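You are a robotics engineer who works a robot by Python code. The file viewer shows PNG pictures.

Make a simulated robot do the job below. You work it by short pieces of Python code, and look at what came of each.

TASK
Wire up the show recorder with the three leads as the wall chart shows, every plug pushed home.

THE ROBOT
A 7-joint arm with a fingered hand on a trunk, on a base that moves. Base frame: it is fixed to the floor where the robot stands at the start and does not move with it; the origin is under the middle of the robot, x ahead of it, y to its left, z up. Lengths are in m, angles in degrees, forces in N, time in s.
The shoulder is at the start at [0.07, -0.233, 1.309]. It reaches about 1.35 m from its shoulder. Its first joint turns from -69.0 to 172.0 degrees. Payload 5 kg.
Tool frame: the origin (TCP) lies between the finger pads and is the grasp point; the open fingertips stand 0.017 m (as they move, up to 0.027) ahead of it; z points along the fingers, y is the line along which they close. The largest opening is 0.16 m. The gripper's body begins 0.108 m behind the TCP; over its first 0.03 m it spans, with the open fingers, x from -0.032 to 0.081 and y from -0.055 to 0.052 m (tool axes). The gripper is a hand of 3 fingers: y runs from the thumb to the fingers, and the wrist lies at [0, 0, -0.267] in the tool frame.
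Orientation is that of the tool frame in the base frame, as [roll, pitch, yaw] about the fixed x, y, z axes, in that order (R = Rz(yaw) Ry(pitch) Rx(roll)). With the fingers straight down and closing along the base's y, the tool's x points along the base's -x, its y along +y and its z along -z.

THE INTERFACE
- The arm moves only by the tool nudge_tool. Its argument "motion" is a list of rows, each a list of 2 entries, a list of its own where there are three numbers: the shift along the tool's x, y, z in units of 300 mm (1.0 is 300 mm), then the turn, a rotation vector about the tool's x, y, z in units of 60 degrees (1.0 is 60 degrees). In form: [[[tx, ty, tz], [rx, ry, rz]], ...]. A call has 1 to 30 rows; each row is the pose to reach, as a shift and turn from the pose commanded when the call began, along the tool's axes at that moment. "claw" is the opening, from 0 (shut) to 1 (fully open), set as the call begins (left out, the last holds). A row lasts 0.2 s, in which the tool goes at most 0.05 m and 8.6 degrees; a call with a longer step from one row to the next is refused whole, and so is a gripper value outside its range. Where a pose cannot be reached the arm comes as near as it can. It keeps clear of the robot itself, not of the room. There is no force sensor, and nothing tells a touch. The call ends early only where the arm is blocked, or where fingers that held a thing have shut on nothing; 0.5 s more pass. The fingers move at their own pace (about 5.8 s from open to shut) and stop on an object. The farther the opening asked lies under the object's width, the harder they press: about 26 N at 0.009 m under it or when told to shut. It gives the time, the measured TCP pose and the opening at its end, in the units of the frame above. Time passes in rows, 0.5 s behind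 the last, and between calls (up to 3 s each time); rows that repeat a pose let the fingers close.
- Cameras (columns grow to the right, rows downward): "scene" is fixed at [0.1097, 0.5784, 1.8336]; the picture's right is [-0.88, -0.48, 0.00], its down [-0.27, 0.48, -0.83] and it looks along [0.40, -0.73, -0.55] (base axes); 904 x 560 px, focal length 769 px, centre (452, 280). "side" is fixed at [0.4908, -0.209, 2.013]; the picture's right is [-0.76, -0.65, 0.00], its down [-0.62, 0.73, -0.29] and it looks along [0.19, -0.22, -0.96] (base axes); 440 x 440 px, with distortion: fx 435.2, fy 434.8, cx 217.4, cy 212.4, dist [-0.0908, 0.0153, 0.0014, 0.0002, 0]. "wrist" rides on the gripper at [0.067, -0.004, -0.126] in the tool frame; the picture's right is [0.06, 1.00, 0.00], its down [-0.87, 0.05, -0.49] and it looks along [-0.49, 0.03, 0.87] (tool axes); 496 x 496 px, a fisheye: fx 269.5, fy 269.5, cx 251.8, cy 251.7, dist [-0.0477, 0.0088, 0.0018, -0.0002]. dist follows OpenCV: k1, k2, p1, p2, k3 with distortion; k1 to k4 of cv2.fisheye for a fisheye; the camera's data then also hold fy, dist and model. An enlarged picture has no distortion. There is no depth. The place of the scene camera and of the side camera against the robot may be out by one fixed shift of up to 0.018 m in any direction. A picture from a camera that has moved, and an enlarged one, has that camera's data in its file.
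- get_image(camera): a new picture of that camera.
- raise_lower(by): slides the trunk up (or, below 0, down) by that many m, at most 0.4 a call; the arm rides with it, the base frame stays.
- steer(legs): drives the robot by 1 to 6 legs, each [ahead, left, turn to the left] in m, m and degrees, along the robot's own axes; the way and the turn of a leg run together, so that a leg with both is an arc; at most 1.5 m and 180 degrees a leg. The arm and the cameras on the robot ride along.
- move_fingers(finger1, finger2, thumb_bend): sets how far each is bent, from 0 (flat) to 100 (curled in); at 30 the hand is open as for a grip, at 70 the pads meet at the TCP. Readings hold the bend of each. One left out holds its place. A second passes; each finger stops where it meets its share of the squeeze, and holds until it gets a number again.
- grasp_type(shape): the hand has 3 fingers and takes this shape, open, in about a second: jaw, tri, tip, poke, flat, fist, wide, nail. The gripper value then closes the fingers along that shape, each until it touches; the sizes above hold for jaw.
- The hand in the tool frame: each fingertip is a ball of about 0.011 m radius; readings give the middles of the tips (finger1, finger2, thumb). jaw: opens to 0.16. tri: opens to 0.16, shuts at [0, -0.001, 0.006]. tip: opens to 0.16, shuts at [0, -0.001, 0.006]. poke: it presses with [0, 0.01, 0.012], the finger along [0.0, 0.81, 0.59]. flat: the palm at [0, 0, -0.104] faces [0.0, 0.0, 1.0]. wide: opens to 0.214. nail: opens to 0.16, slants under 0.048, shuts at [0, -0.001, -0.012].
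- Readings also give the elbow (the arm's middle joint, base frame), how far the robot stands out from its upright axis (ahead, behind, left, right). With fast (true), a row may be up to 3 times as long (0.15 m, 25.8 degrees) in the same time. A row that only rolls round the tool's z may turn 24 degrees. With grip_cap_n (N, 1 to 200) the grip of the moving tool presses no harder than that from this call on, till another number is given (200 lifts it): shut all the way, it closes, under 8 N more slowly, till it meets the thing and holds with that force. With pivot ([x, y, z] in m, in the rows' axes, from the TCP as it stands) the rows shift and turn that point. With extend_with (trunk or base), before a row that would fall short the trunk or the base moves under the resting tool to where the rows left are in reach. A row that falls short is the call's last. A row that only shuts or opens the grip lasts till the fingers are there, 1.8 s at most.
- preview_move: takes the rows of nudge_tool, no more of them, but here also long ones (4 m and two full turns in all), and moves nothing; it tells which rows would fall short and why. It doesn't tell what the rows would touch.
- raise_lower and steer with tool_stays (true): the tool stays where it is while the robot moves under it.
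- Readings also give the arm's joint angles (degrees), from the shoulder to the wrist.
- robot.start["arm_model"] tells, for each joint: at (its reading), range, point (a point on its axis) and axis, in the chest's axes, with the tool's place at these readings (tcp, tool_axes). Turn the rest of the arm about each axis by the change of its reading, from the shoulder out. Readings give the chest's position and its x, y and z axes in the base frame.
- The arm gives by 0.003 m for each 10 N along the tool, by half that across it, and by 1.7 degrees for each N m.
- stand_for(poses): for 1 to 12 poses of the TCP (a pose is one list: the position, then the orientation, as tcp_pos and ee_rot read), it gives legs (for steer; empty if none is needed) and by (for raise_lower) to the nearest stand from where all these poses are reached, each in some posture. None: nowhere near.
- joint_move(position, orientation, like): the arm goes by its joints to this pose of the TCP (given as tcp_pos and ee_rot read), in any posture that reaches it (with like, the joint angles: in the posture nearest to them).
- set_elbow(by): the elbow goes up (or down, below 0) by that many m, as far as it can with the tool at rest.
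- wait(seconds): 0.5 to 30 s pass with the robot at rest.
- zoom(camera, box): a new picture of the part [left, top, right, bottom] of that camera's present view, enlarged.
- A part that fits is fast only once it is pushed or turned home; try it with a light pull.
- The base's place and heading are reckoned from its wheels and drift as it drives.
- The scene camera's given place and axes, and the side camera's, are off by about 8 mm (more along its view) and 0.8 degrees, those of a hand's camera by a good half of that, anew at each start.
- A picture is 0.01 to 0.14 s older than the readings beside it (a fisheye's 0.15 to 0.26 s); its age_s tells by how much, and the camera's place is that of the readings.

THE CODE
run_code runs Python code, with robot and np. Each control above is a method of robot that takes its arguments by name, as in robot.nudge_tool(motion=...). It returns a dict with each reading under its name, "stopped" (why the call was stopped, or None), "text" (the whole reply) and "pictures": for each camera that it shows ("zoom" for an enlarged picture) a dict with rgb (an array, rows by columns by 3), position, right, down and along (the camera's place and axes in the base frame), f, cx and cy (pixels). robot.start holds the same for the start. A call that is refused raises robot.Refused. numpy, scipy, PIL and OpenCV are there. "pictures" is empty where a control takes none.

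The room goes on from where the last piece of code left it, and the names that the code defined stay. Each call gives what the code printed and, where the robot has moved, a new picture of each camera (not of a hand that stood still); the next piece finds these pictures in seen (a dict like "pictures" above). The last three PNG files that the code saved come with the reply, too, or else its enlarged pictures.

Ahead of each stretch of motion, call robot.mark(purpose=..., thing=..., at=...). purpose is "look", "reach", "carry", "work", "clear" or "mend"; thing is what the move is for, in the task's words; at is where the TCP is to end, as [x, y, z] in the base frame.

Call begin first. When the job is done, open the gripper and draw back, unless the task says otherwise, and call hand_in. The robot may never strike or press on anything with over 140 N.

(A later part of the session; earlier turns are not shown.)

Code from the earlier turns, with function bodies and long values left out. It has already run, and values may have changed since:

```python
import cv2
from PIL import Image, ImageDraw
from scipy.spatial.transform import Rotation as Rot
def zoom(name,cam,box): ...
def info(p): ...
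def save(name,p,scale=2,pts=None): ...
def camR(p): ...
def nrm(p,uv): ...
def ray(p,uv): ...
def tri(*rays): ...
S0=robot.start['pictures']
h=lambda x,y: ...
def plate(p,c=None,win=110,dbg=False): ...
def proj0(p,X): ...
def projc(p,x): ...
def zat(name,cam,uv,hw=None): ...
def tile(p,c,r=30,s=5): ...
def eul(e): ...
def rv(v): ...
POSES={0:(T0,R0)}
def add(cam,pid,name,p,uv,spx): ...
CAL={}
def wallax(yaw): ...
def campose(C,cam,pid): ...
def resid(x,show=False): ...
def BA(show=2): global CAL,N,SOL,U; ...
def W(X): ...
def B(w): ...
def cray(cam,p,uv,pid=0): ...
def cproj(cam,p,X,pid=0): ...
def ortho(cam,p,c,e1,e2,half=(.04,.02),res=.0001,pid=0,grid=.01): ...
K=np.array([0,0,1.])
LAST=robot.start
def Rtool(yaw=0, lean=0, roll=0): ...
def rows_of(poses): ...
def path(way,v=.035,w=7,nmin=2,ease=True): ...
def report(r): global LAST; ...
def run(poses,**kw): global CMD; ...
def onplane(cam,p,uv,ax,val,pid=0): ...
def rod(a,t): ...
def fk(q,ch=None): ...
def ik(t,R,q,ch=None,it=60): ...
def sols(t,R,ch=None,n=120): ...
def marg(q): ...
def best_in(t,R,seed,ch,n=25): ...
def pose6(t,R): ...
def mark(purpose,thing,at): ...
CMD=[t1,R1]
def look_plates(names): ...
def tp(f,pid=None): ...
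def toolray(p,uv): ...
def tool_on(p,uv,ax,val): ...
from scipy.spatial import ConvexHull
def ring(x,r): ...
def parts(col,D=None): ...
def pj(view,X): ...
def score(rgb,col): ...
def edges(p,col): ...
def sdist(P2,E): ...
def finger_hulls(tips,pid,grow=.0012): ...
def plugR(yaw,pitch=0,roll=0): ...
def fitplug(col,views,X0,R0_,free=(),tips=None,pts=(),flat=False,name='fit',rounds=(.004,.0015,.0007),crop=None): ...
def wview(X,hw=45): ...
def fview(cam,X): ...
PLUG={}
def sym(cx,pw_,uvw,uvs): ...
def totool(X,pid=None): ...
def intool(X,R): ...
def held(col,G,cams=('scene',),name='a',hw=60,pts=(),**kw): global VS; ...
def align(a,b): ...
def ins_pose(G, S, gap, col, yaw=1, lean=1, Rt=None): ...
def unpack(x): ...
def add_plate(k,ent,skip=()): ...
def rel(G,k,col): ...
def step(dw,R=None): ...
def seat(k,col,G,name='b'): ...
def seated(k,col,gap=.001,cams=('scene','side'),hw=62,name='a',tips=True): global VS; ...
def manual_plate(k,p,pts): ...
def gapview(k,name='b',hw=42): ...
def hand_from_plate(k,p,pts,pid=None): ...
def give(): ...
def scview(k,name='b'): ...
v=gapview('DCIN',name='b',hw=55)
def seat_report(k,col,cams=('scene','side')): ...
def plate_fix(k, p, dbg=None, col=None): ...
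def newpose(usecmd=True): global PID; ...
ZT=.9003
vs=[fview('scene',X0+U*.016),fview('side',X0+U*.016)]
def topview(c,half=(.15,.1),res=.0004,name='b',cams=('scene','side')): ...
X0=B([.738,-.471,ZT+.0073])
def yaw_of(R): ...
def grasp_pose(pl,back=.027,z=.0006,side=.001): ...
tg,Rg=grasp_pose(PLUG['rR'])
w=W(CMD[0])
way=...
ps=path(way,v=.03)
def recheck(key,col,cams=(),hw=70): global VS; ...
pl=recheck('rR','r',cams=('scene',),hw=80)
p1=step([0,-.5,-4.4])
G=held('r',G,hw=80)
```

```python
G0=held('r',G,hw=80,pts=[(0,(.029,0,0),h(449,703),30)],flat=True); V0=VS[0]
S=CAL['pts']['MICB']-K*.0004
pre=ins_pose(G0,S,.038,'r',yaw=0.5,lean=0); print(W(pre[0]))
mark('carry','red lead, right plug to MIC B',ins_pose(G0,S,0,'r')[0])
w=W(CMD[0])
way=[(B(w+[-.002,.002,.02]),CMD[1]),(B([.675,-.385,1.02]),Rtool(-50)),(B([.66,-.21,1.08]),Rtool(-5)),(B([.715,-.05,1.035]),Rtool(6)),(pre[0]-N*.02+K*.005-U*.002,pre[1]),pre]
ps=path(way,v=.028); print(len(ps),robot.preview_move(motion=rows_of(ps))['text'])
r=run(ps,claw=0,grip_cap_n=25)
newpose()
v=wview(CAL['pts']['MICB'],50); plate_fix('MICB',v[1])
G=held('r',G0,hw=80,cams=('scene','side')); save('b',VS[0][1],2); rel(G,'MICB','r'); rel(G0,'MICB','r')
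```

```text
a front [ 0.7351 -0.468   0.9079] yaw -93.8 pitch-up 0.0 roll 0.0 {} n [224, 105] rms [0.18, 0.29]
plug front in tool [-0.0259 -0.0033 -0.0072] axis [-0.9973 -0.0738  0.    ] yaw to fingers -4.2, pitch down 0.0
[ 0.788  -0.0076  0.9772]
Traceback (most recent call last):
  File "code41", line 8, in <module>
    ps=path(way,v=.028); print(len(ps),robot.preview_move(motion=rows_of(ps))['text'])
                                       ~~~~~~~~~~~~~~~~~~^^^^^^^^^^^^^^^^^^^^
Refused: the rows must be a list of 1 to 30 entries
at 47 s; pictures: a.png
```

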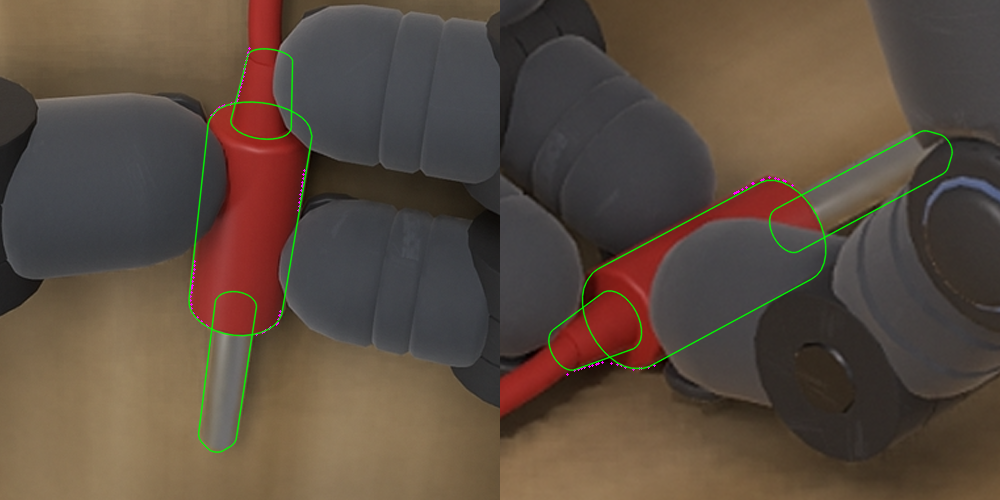

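```python
def path30(way,v=.028,w=7):
    while True:
        ps=path(way,v=v,w=w)
        if len(ps)<=30 or v>.05: return ps
        v+=.001; w=min(8,w+.1)
ps=path30(way); print(len(ps),robot.preview_move(motion=rows_of(ps))['text'])
r=run(ps,claw=0,grip_cap_n=25)
newpose()
v=wview(CAL['pts']['MICB'],50); plate_fix('MICB',v[1])
G=held('r',G0,hw=80,cams=('scene','side')); save('b',VS[0][1],2); rel(G,'MICB','r'); rel(G0,'MICB','r')
```

```text
30 every row is in reach
fingertips at the last pose, as now bent (base frame): [[0.737, -0.23, 0.989], [0.767, -0.233, 0.989], [0.746, -0.26, 0.99]]
t 53.5 stopped None | tcp(n,u,z) [ 0.7876 -0.0082  0.977 ] err mm [-0.4 -0.6 -0.2] rot err [-0.1   0.1  -0.13]
  gap 0.0019 bend [75.0, 73.0, 59.0] tips [[0.0148, 0.0089, -0.0118], [-0.0147, 0.0125, -0.0105], [-0.0008, -0.0161, -0.0131]] q [91.4, 39.8, -113.3, 100.4, -67.8, -3.1, 72.4]
plate fix mm [-0.4  0.  -0.3] edges [40 32 40 40] med res px 0.06 | hand - cmd [-0.5 -0.1 -0.3]
a front [ 0.8141 -0.0076  0.9823] yaw 3.2 pitch-up 2.5 roll 0.1 {} n [189, 111, 0] rms [0.24, 0.17, None]
plug front in tool [-0.0265 -0.002  -0.0055] axis [-0.9987 -0.0277 -0.0438] yaw to fingers -1.6, pitch down -2.5
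tip - socket (n,u,z) mm [-8.1  2.6 -1.2] front [-38.    0.9  -2.5]
tip - socket (n,u,z) mm [-8.5 -0.1 -0.8] front [-38.5  -0.3  -0.7]
at 54 s; pictures: scene, wrist, side, a.png, b.png
```

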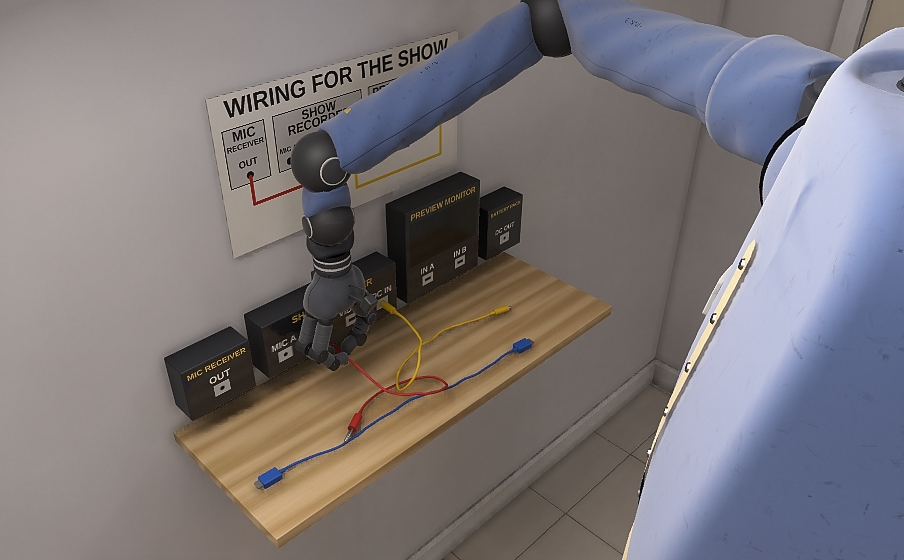

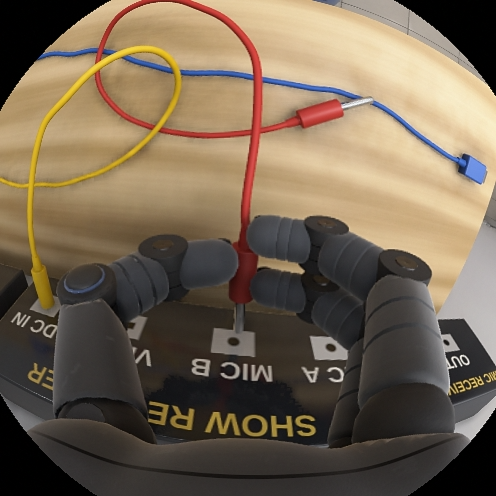

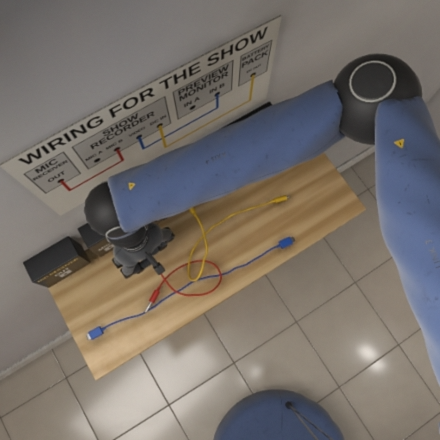

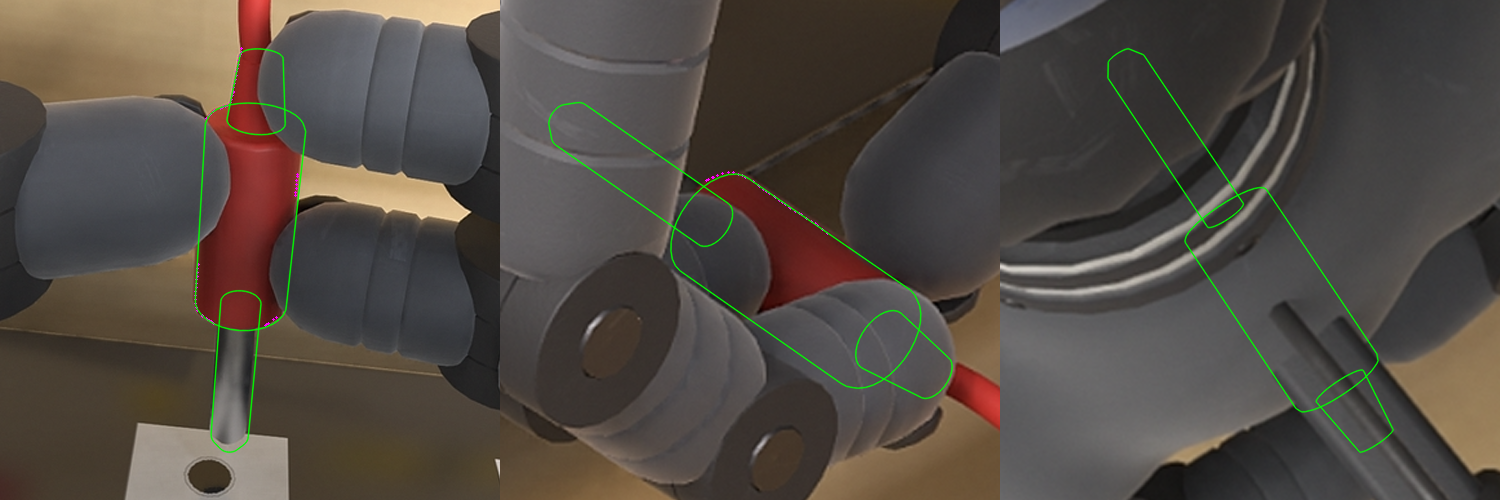

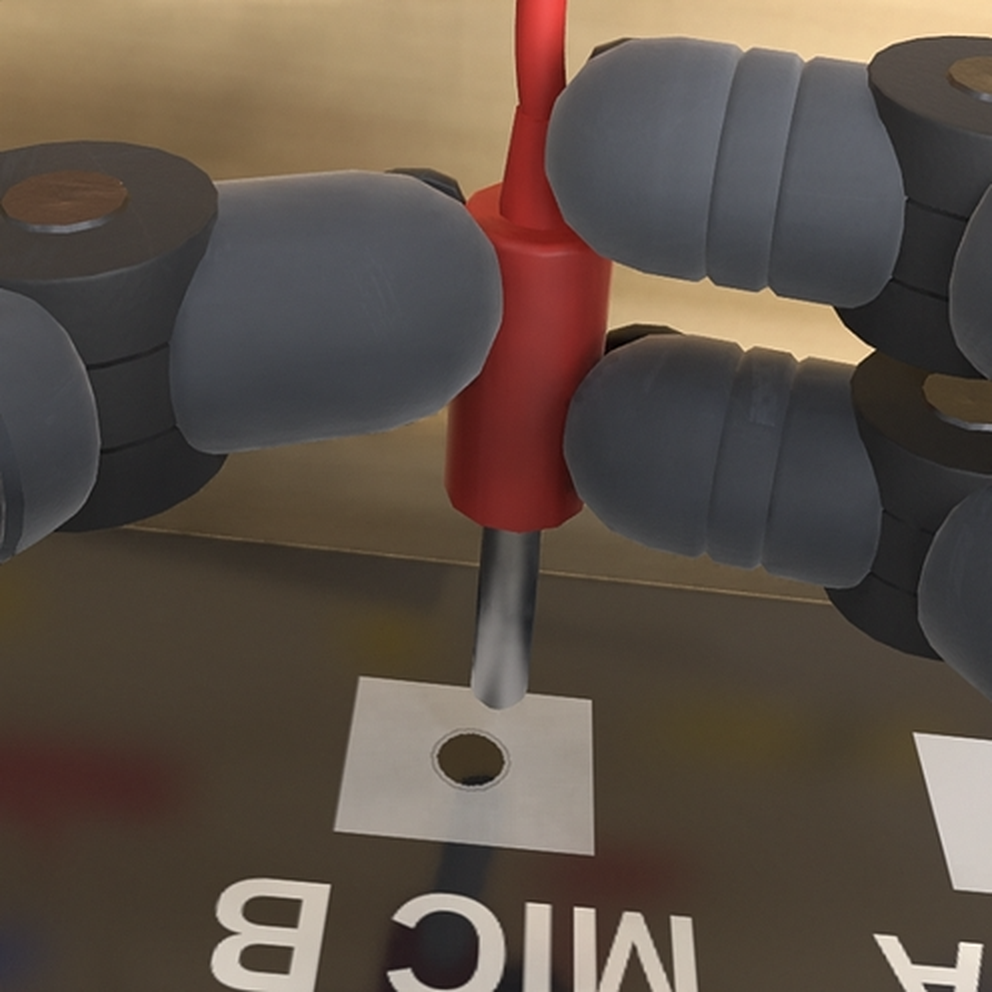

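```python
G=held('r',G0,hw=80,cams=('scene',),pts=[(0,(.029,0,0),h(500,693),30)]); rel(G,'MICB','r')
def mirror_overlay(G,col,v,name='b'):
    t,Rt=CAL['pose'][PID]; im=cv2.resize((255*(v[1]['rgb']/255.)**.7).astype(np.uint8),None,fx=2,fy=2,interpolation=cv2.INTER_CUBIC)
    for q in parts(col):
        X=t+(G[0]+q@G[1].T)@Rt.T
        for Y,c in ((X,(0,255,0)),(X+2*np.outer(CAL['n']-X@N,N),(0,255,255))):
            q2=pj(v,Y); q2=(q2[ConvexHull(q2).vertices]+.5)*2-.5; cv2.polylines(im,[np.round(q2*16).astype(np.int32)],True,c,1,cv2.LINE_AA,4)
    Image.fromarray(im).save(name+'.png')
mirror_overlay(G,'r',wview(CAL['pts']['MICB'],60))
```

```text
a front [ 0.814  -0.0077  0.982 ] yaw 3.1 pitch-up 0.7 roll 0.2 {} n [185, 111] rms [0.21, 0.25]
plug front in tool [-0.0264 -0.0021 -0.0051] axis [-0.9995 -0.0294 -0.0137] yaw to fingers -1.7, pitch down -0.8
tip - socket (n,u,z) mm [-8.1  2.4 -2.4] front [-38.1   0.8  -2.8]
at 54 s; pictures: a.png, b.png
```

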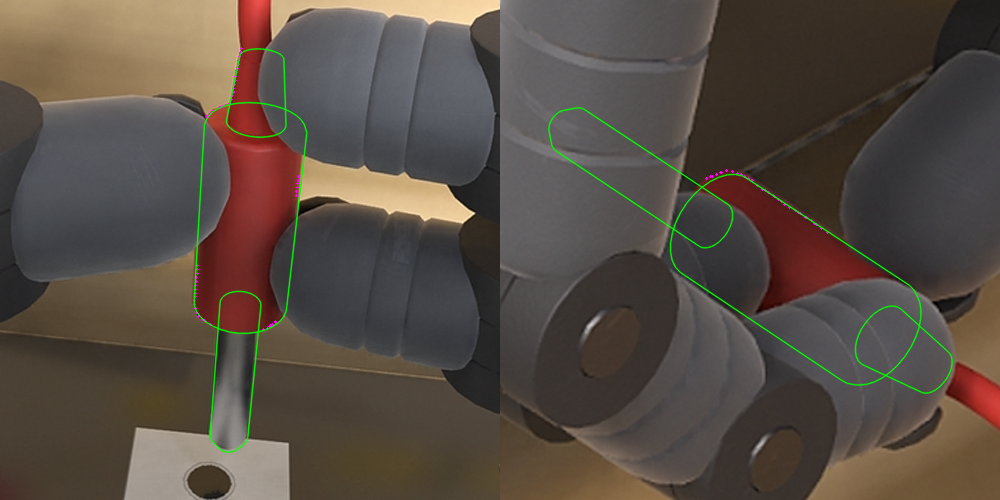

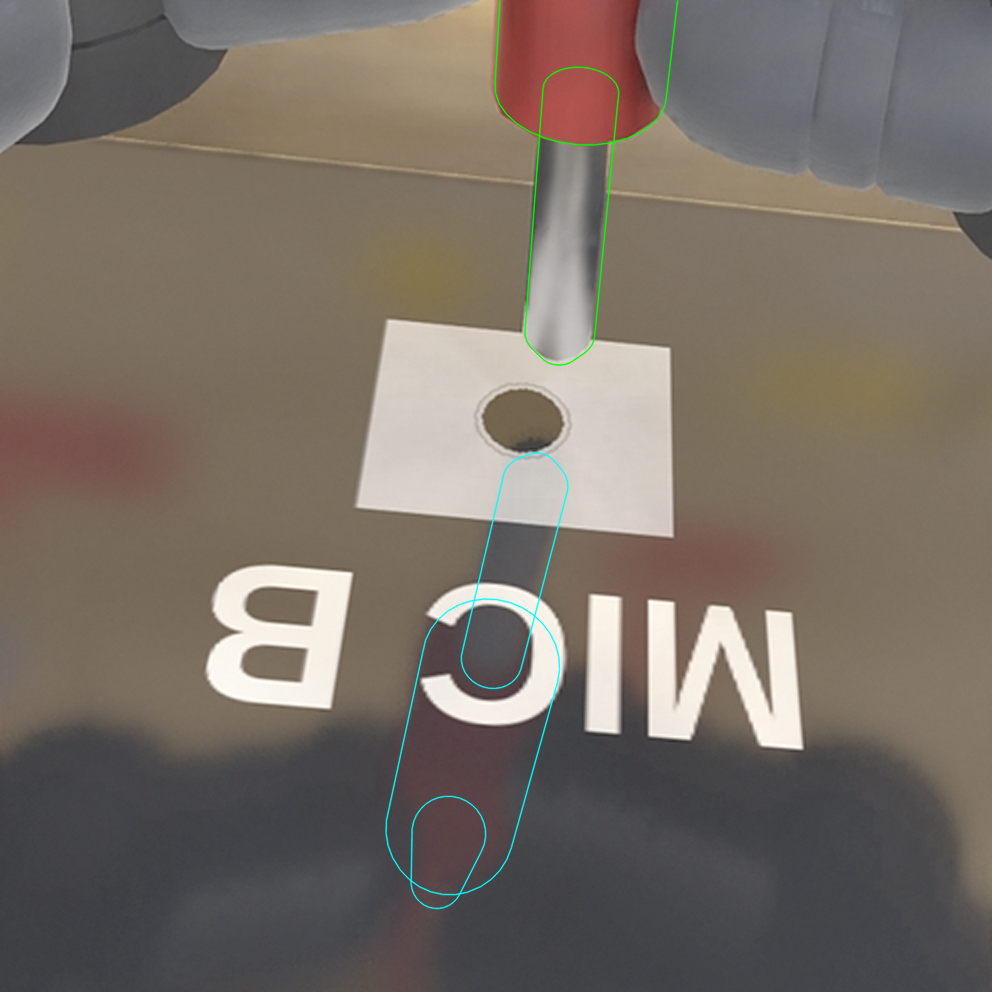

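```python
def approach(G,k,col,gaps,yaw=.5,lean=0,dz=0,du=0,blend=2):
    S=CAL['pts'][k]+K*(dz/1000-.0004)+U*du/1000; off=CAL['pose'][PID][0]-CMD[0]; dR=CAL['pose'][PID][1].T@CMD[1]
    t,Rt=CAL['pose'][PID]; g0=(CAL['pts'][k]-(t+Rt@G[0]))@N
    t0,R1=ins_pose(G,S,g0,col,yaw,lean); out=[]
    for i,g in enumerate(gaps):
        f=min(1,(i+1)/blend)
        out.append((CMD[0]+(t0-off-CMD[0])*f+N*(g0-g/1000),CMD[1]@rv(Rot.from_matrix(CMD[1].T@R1@dR).as_rotvec()*f)))
    print('shift mm',(W(out[-1][0]-CMD[0])*1000).round(1),'turn',np.degrees(Rot.from_matrix(CMD[1].T@out[-1][1]).as_rotvec()).round(1))
    return out
ps=approach(G,'MICB','r',[36,33,30,26,22],yaw=.6,lean=-.6,dz=.5)
mark('work','red plug into MIC B',ps[-1][0]+N*.022)
r=run(ps); newpose(); give()
v=wview(CAL['pts']['MICB'],50); plate_fix('MICB',v[1])
G1=held('r',G,hw=80,cams=('scene',),rounds=(.0015,.0007)); rel(G1,'MICB','r'); mirror_overlay(G,'r',VS[0])
```

```text
shift mm [16.1  0.   2.7] turn [0.1 0.1 2.5]
t 55.5 stopped None | tcp(n,u,z) [ 0.8045 -0.0074  0.9801] err mm [0.4 0.2 0.2] rot err [-0.27  0.16  0.06]
  gap 0.002 bend [75.0, 73.0, 59.0] tips [[0.0148, 0.0089, -0.0118], [-0.0147, 0.0125, -0.0105], [-0.0008, -0.0161, -0.0131]] q [91.8, 39.3, -113.5, 98.0, -67.6, -1.7, 73.4]
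cmd - fk (mm) [ 4.6 -2.7 -5.2] chest [ 0.0096 -0.0033  1.5087]
plate fix mm [-0.  -0.1  0. ] edges [40 36 40 40] med res px 0.11 | hand - cmd [ 0.1 -0.1  0.1]
a front [ 0.831  -0.0087  0.9848] yaw 0.6 pitch-up 1.9 roll 0.2 {} n [186, 103] rms [0.15, 0.24]
plug front in tool [-0.0267 -0.0021 -0.0049] axis [-0.999  -0.0275 -0.0362] yaw to fingers -1.6, pitch down -2.1
tip - socket (n,u,z) mm [8.9 0.1 0.9] front [-21.1  -0.3  -0. ]
at 56 s; pictures: scene, wrist, side, a.png, b.png
```

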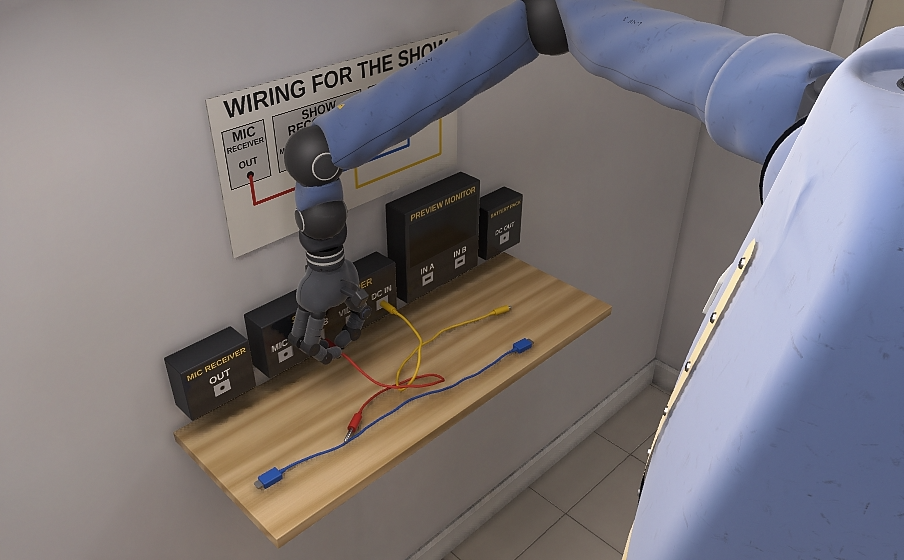

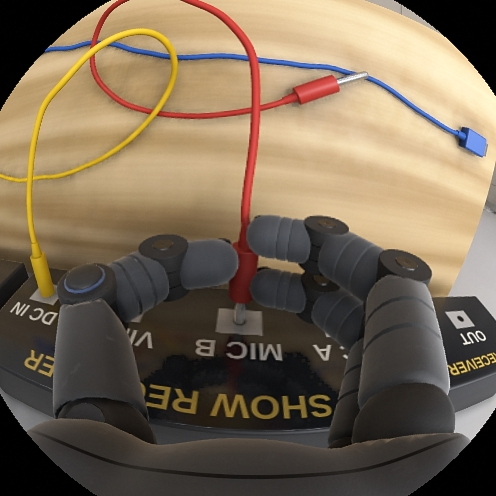

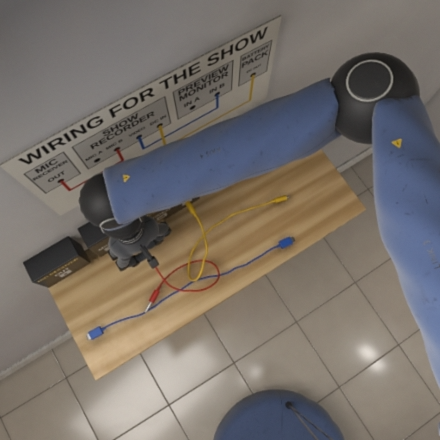

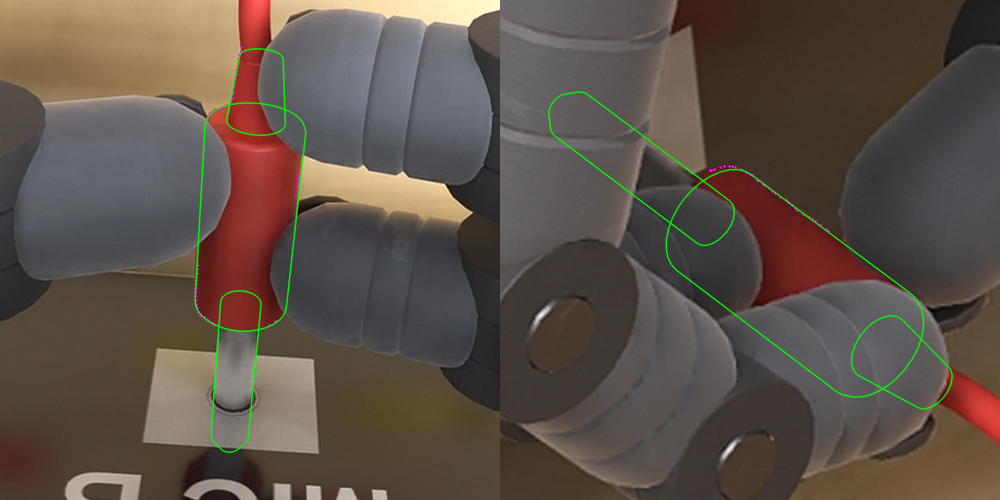

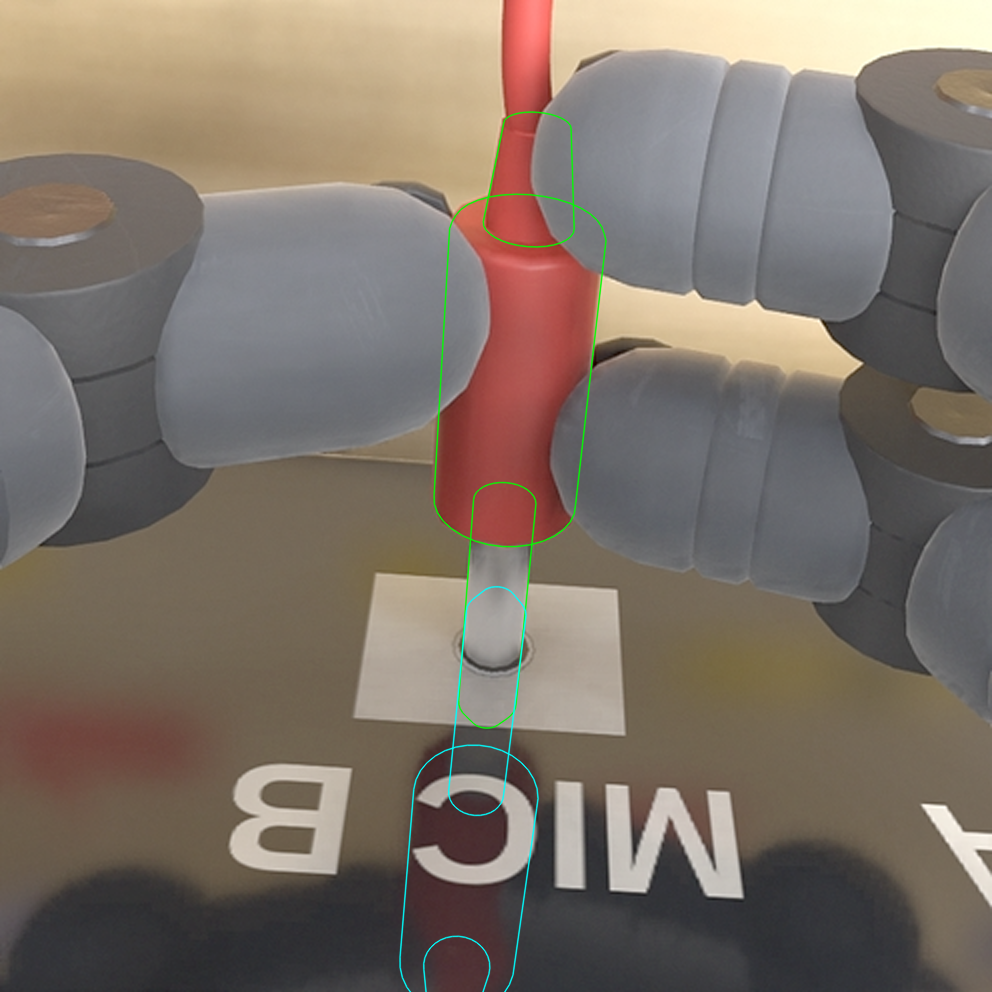

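```python
r=run([step([d,0,0]) for d in (4,9,14,18,21,23.5,25.5,27,27)]); newpose(False); give()
def check_seat(k,col,cams=('scene','side')):
    v=gapview(k,name='b',hw=55); plate_fix(k,v[1])
    return seated_fixed(k,col,cams)
def seated_fixed(k,col,cams=('scene','side'),name='a',hw=62,tips=True):
    # plug on the socket's axis: only the depth is free
    S=CAL['pts'][k]-K*.0005; c=S-N*.018
    vs=([wview(c,hw)] if hw else [])+[fview(cam,c) for cam in cams]; T=[]
    for v in vs:
        E=edges(v[1],col); s=np.linalg.norm(campose(CAL,v[0],v[2])[0]-S)/v[1]['f']
        if tips:
            for Hh in finger_hulls(LAST['fingertips'],PID,grow=0):
                o,Rc=campose(CAL,v[0],v[2])
                if ((Hh-o)@Rc[:,2]).min()>.01: E=E[sdist(pj(v,Hh),E)>0]
        gs=np.arange(-.002,.009,.0001); R=plugR(0,1)
        cs=[np.exp(-(np.minimum(*[sdist(pj(v,S-N*g+q@R.T),E) for q in parts(col)[:2]])*s/.0003)**2).sum() for g in gs] if len(E) else [0]*len(gs)
        g=gs[np.argmax(cs)]; print('  ',k,v[0],'gap mm %.1f'%(g*1000),'contrast',round(max(cs)-np.median(cs)))
        ps=[S-N*g+q@R.T for q in parts(col)[:2]]
        allp=pj(v,np.vstack(ps+[S+N*.01])); cc=(allp.max(0)+allp.min(0))/2; sc=250/((allp.max(0)-allp.min(0)).max()*.6)
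        M=np.array([[sc,0,250-sc*cc[0]],[0,sc,250-sc*cc[1]]]); im=cv2.warpAffine((255*(v[1]['rgb']/255.)**.7).astype(np.uint8),M,(500,500),flags=cv2.INTER_CUBIC)
        for q in ps:
            q2=pj(v,q); q2=q2[ConvexHull(q2).vertices]*sc+M[:,2]; cv2.polylines(im,[np.round(q2*16).astype(np.int32)],True,(0,255,0),1,cv2.LINE_AA,4)
        T.append(im)
    Image.fromarray(np.hstack(T)).save(name+'.png'); return T
check_seat('MICB','r',('scene',))
_=seated_fixed('DCIN','y',name='c',hw=0)
```

```text
t 57.5 stopped None | tcp(n,u,z) [ 0.8265 -0.0076  0.9806] err mm [-4.6  0.   0.7] rot err [-0.27  0.16  0.06]
  gap 0.002 bend [74.0, 73.0, 59.0] tips [[0.0154, 0.0098, -0.0104], [-0.0147, 0.0125, -0.0105], [-0.0008, -0.0161, -0.0131]] q [91.6, 38.4, -113.3, 94.4, -67.7, -0.3, 71.0]
cmd - fk (mm) [ 8.9 -3.5 -4.6] chest [ 0.0058 -0.0035  1.5092]
plate fix mm [-0.7  0.1 -0.4] edges [ 0  1 35 28] med res px 0.03 | hand - cmd [-5.3  0.1  0.4]
   MICB wrist gap mm -0.4 contrast 74
   MICB scene gap mm -0.4 contrast 37
   DCIN scene gap mm 0.2 contrast 82
   DCIN side gap mm 0.6 contrast 53
at 58 s; pictures: scene, wrist, side, b.png, a.png, c.png
```

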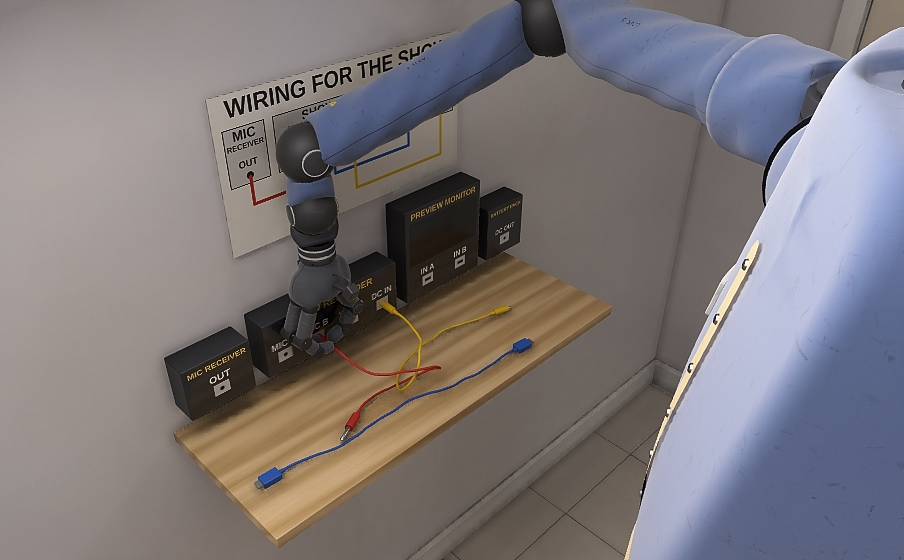

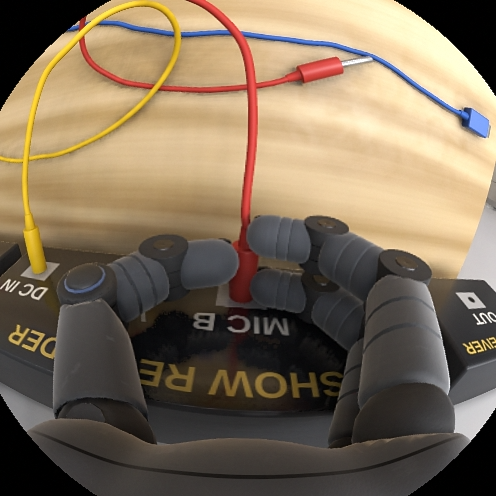

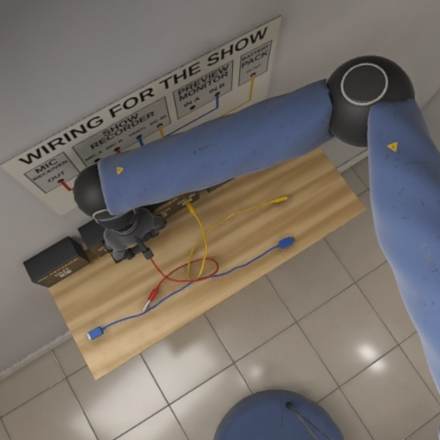

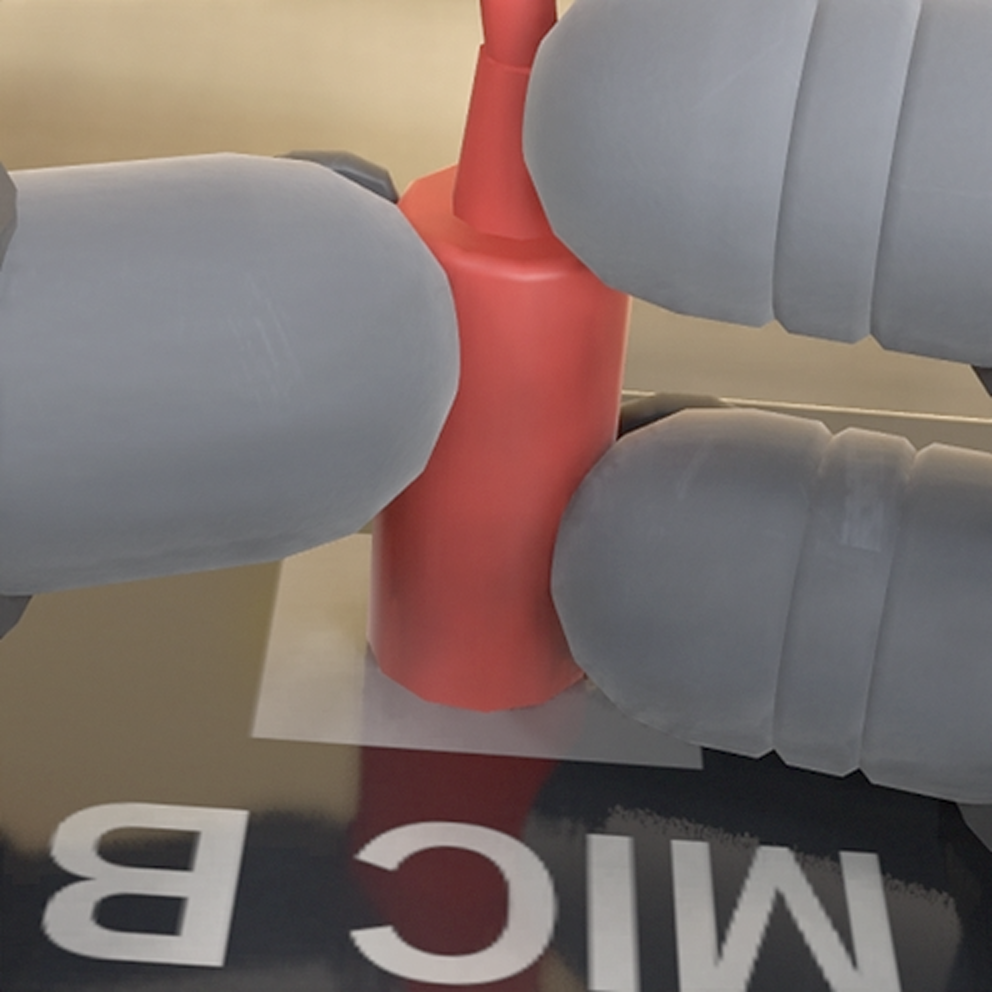

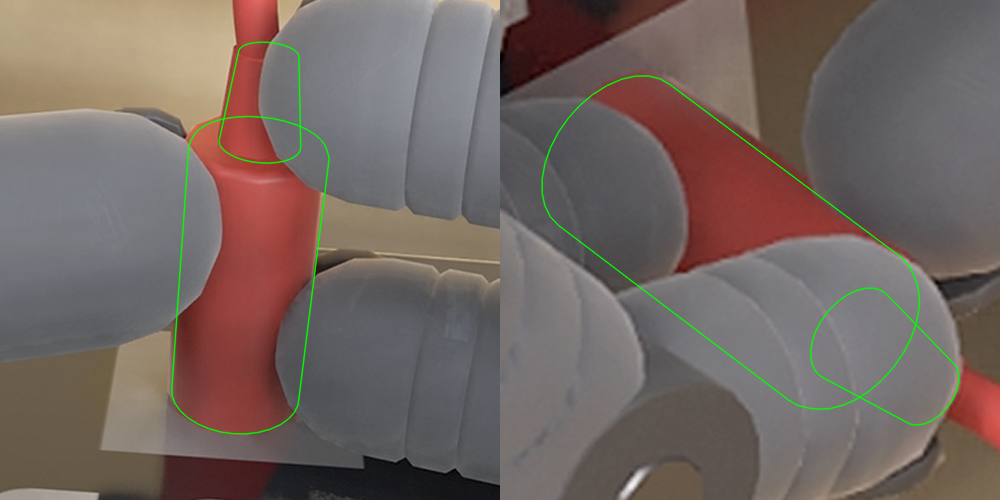

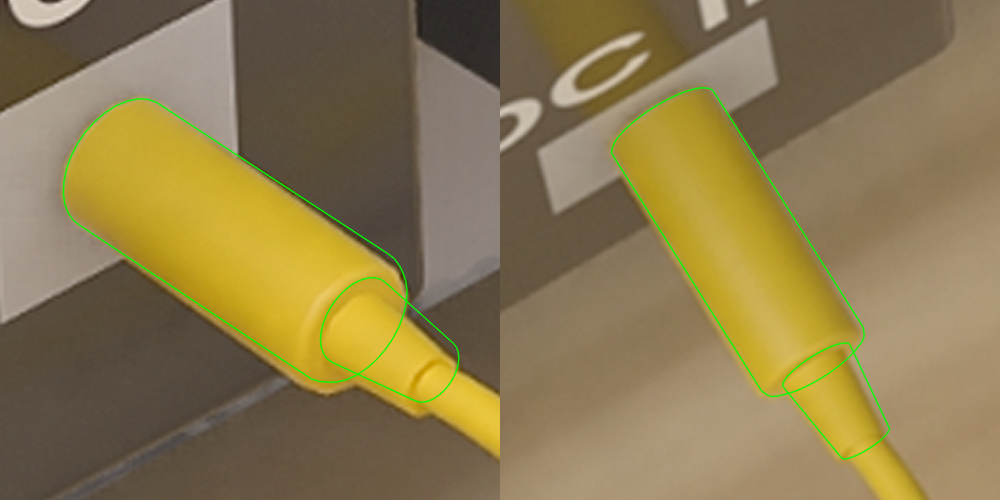

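```python
mark('work','light pull on the red plug in MIC B',step([-8,0,0])[0])
r=run([step([d,0,0]) for d in (-3.5,-6.5,-8)]); newpose(False); give()
check_seat('MICB','r',('scene',))
topview(B([.72,-.02,ZT+.004]),half=(.27,.13),res=.0005,name='c')
```

```text
t 58.3 stopped None | tcp(n,u,z) [ 0.8263 -0.0077  0.9806] err mm [ 3.2 -0.1  0.7] rot err [-0.27  0.16  0.16]
  gap 0.002 bend [75.0, 73.0, 59.0] tips [[0.0154, 0.0098, -0.0104], [-0.0147, 0.0125, -0.0105], [-0.0008, -0.0161, -0.0131]] q [91.6, 38.7, -113.2, 95.0, -67.7, -0.8, 71.3]
cmd - fk (mm) [ 2.8 -2.3 -5.3] chest [ 0.0085 -0.0043  1.5084]
plate fix mm [-0.4  0.1 -0.6] edges [ 0  2 36 28] med res px 0.07 | hand - cmd [2.8 0.  0.2]
   MICB wrist gap mm -0.3 contrast 74
   MICB scene gap mm -0.4 contrast 32
at 58 s; pictures: scene, wrist, side, b.png, a.png, c.png
```

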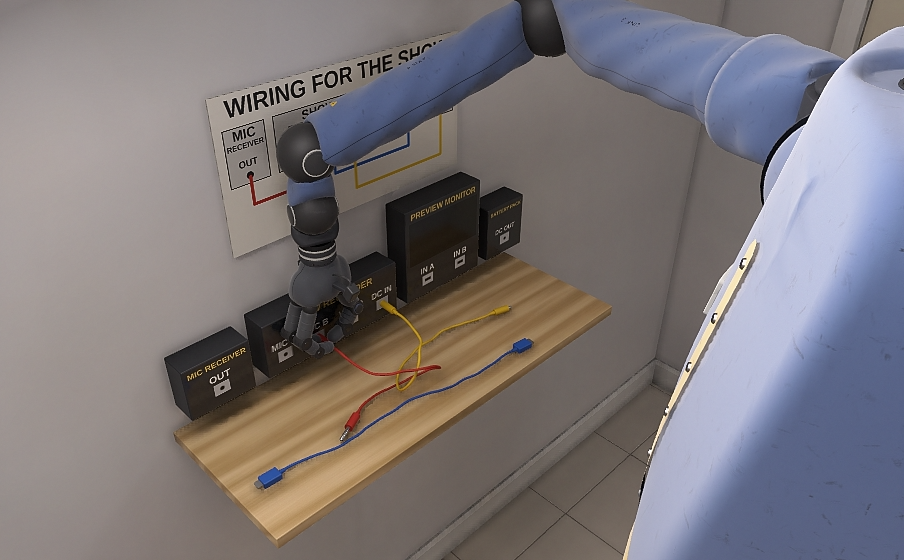

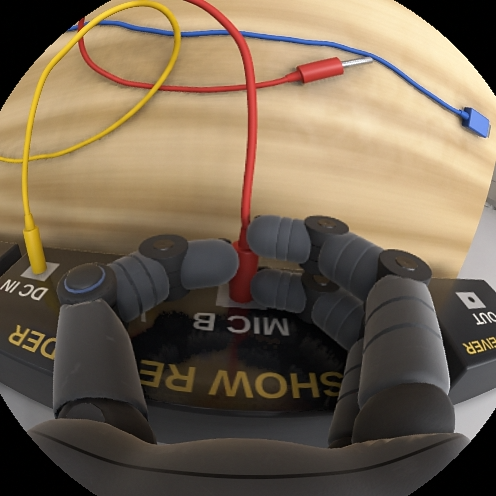

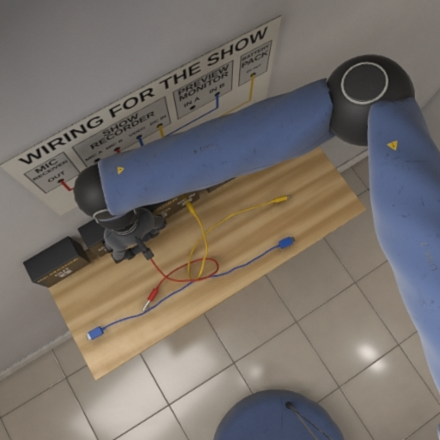

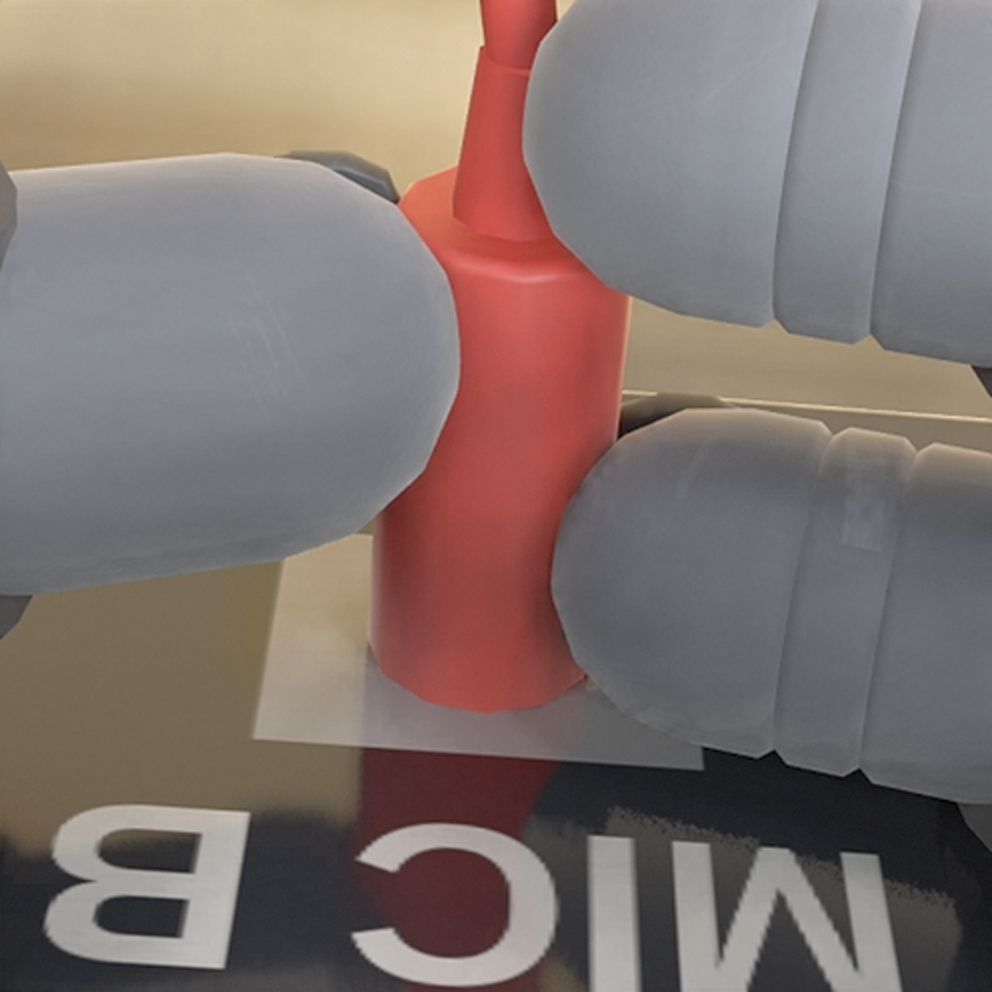

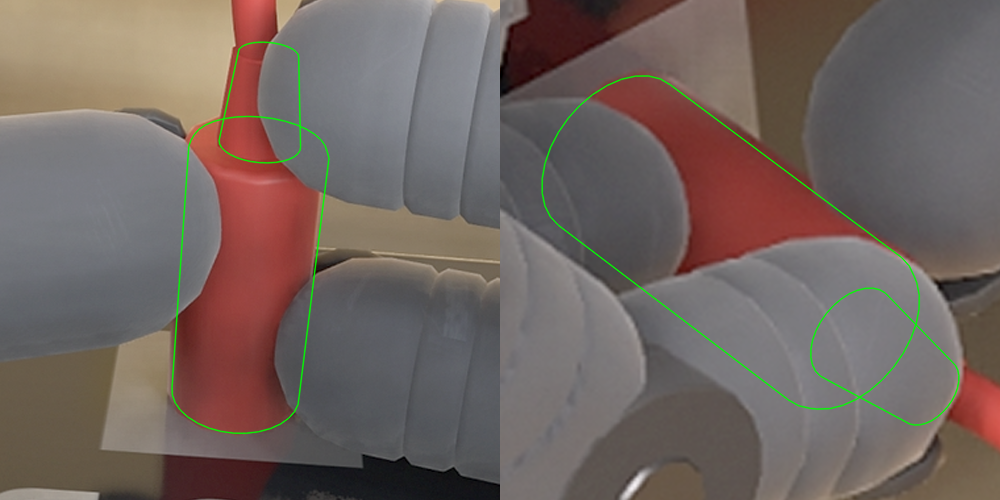

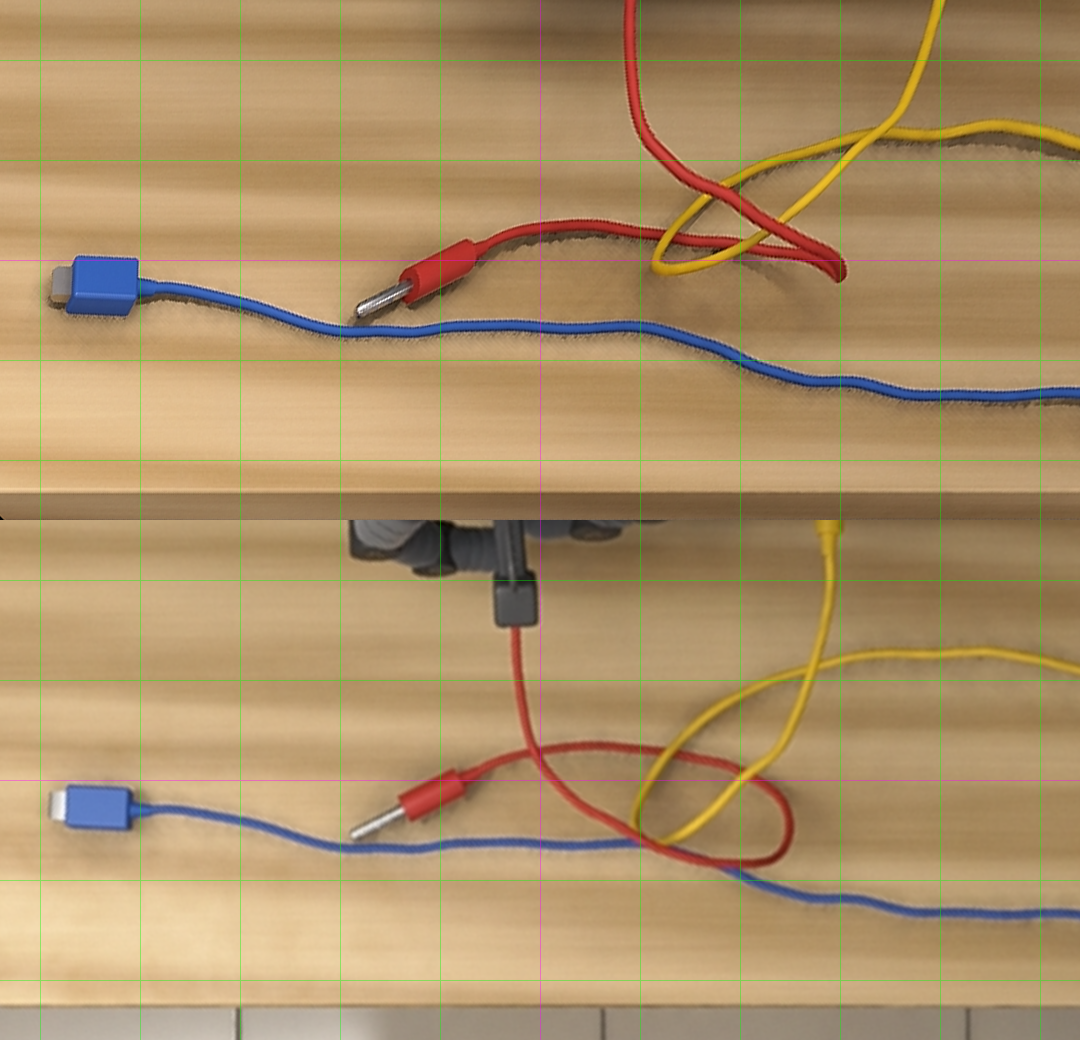

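```python
X0,R0_=PLUG['yR'][:2]
PLUG['yR']=fitplug('y',[fview('scene',X0+U*.016),fview('side',X0+U*.016)],X0,R0_,name='c',rounds=(.006,.004,.0015,.0007),flat=True)
assert np.linalg.norm(PLUG['yR'][0]-X0)<.012 and abs(PLUG['yR'][0][2]-.9067)<.001
tg,Rg=grasp_pose(PLUG['yR'],back=.0275,z=.0002); print(W(tg))
mark('clear','red plug in MIC B',step([-10,0,40])[0])
r=run([step([2,0,0]),step([2,0,0]),step([1,0,4])],claw=.15)
mark('reach','yellow lead, right plug',tg)
w=W(CMD[0])
way=[(B(w+[-.012,0,.04]),CMD[1]),(B([.765,-.17,1.05]),Rtool(-45)),(tg+K*.06+U*.015,Rtool(yaw_of(PLUG['yR'][1])+5)),(tg+K*.025,Rg),(tg+K*.004,Rg)]
ps=path30(way,v=.03); pv=robot.preview_move(motion=rows_of(ps))['text']; print(len(ps),pv); assert 'every row' in pv
r=run(ps); newpose()
pl=recheck('yR','y',cams=('scene',))
```

```text
c front [ 0.7475 -0.3959  0.9063] yaw -105.7 pitch-up 0.0 roll -0.0 {} n [416, 315] rms [0.21, 0.17]
[ 0.7559 -0.3697  0.9005]
t 59.4 stopped None | tcp(n,u,z) [ 0.8241 -0.0072  0.9834] err mm [ 0.   0.4 -0.5] rot err [-0.27  0.16  0.16]
  gap 0.0204 bend [70.0, 69.0, 54.0] tips [[0.0145, 0.0222, -0.0112], [-0.0148, 0.0222, -0.0106], [-0.0002, -0.0243, -0.0134]] q [91.8, 38.7, -113.0, 95.2, -68.0, -0.7, 71.5]
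25 every row is in reach
fingertips at the last pose, as now bent (base frame): [[0.637, -0.579, 0.916], [0.62, -0.604, 0.916], [0.59, -0.566, 0.918]]
t 64.8 stopped None | tcp(n,u,z) [ 0.7547 -0.3704  0.9048] err mm [-1.2 -0.7  0.3] rot err [ 0.    0.1  -0.06]
  gap 0.0224 bend [69.0, 69.0, 54.0] tips [[0.0157, 0.0234, -0.0111], [-0.0151, 0.0227, -0.0109], [-0.0002, -0.0243, -0.0134]] q [84.3, 71.6, -113.4, 102.1, -62.0, -7.9, 152.1]
expected plug front in tool [-0.0273 -0.0008 -0.0017] axis [-1.     -0.0005 -0.0009] yaw to fingers -0.0, pitch down -0.1
a front [ 0.7479 -0.3953  0.9063] yaw -105.6 pitch-up 0.0 roll -0.0 {} n [578, 249] rms [0.24, 0.2]
plug front in tool [-0.0265 -0.0005 -0.0018] axis [-1.      0.0018 -0.0009] yaw to fingers 0.1, pitch down -0.1
at 65 s; pictures: scene, wrist, side, c.png, a.png
```

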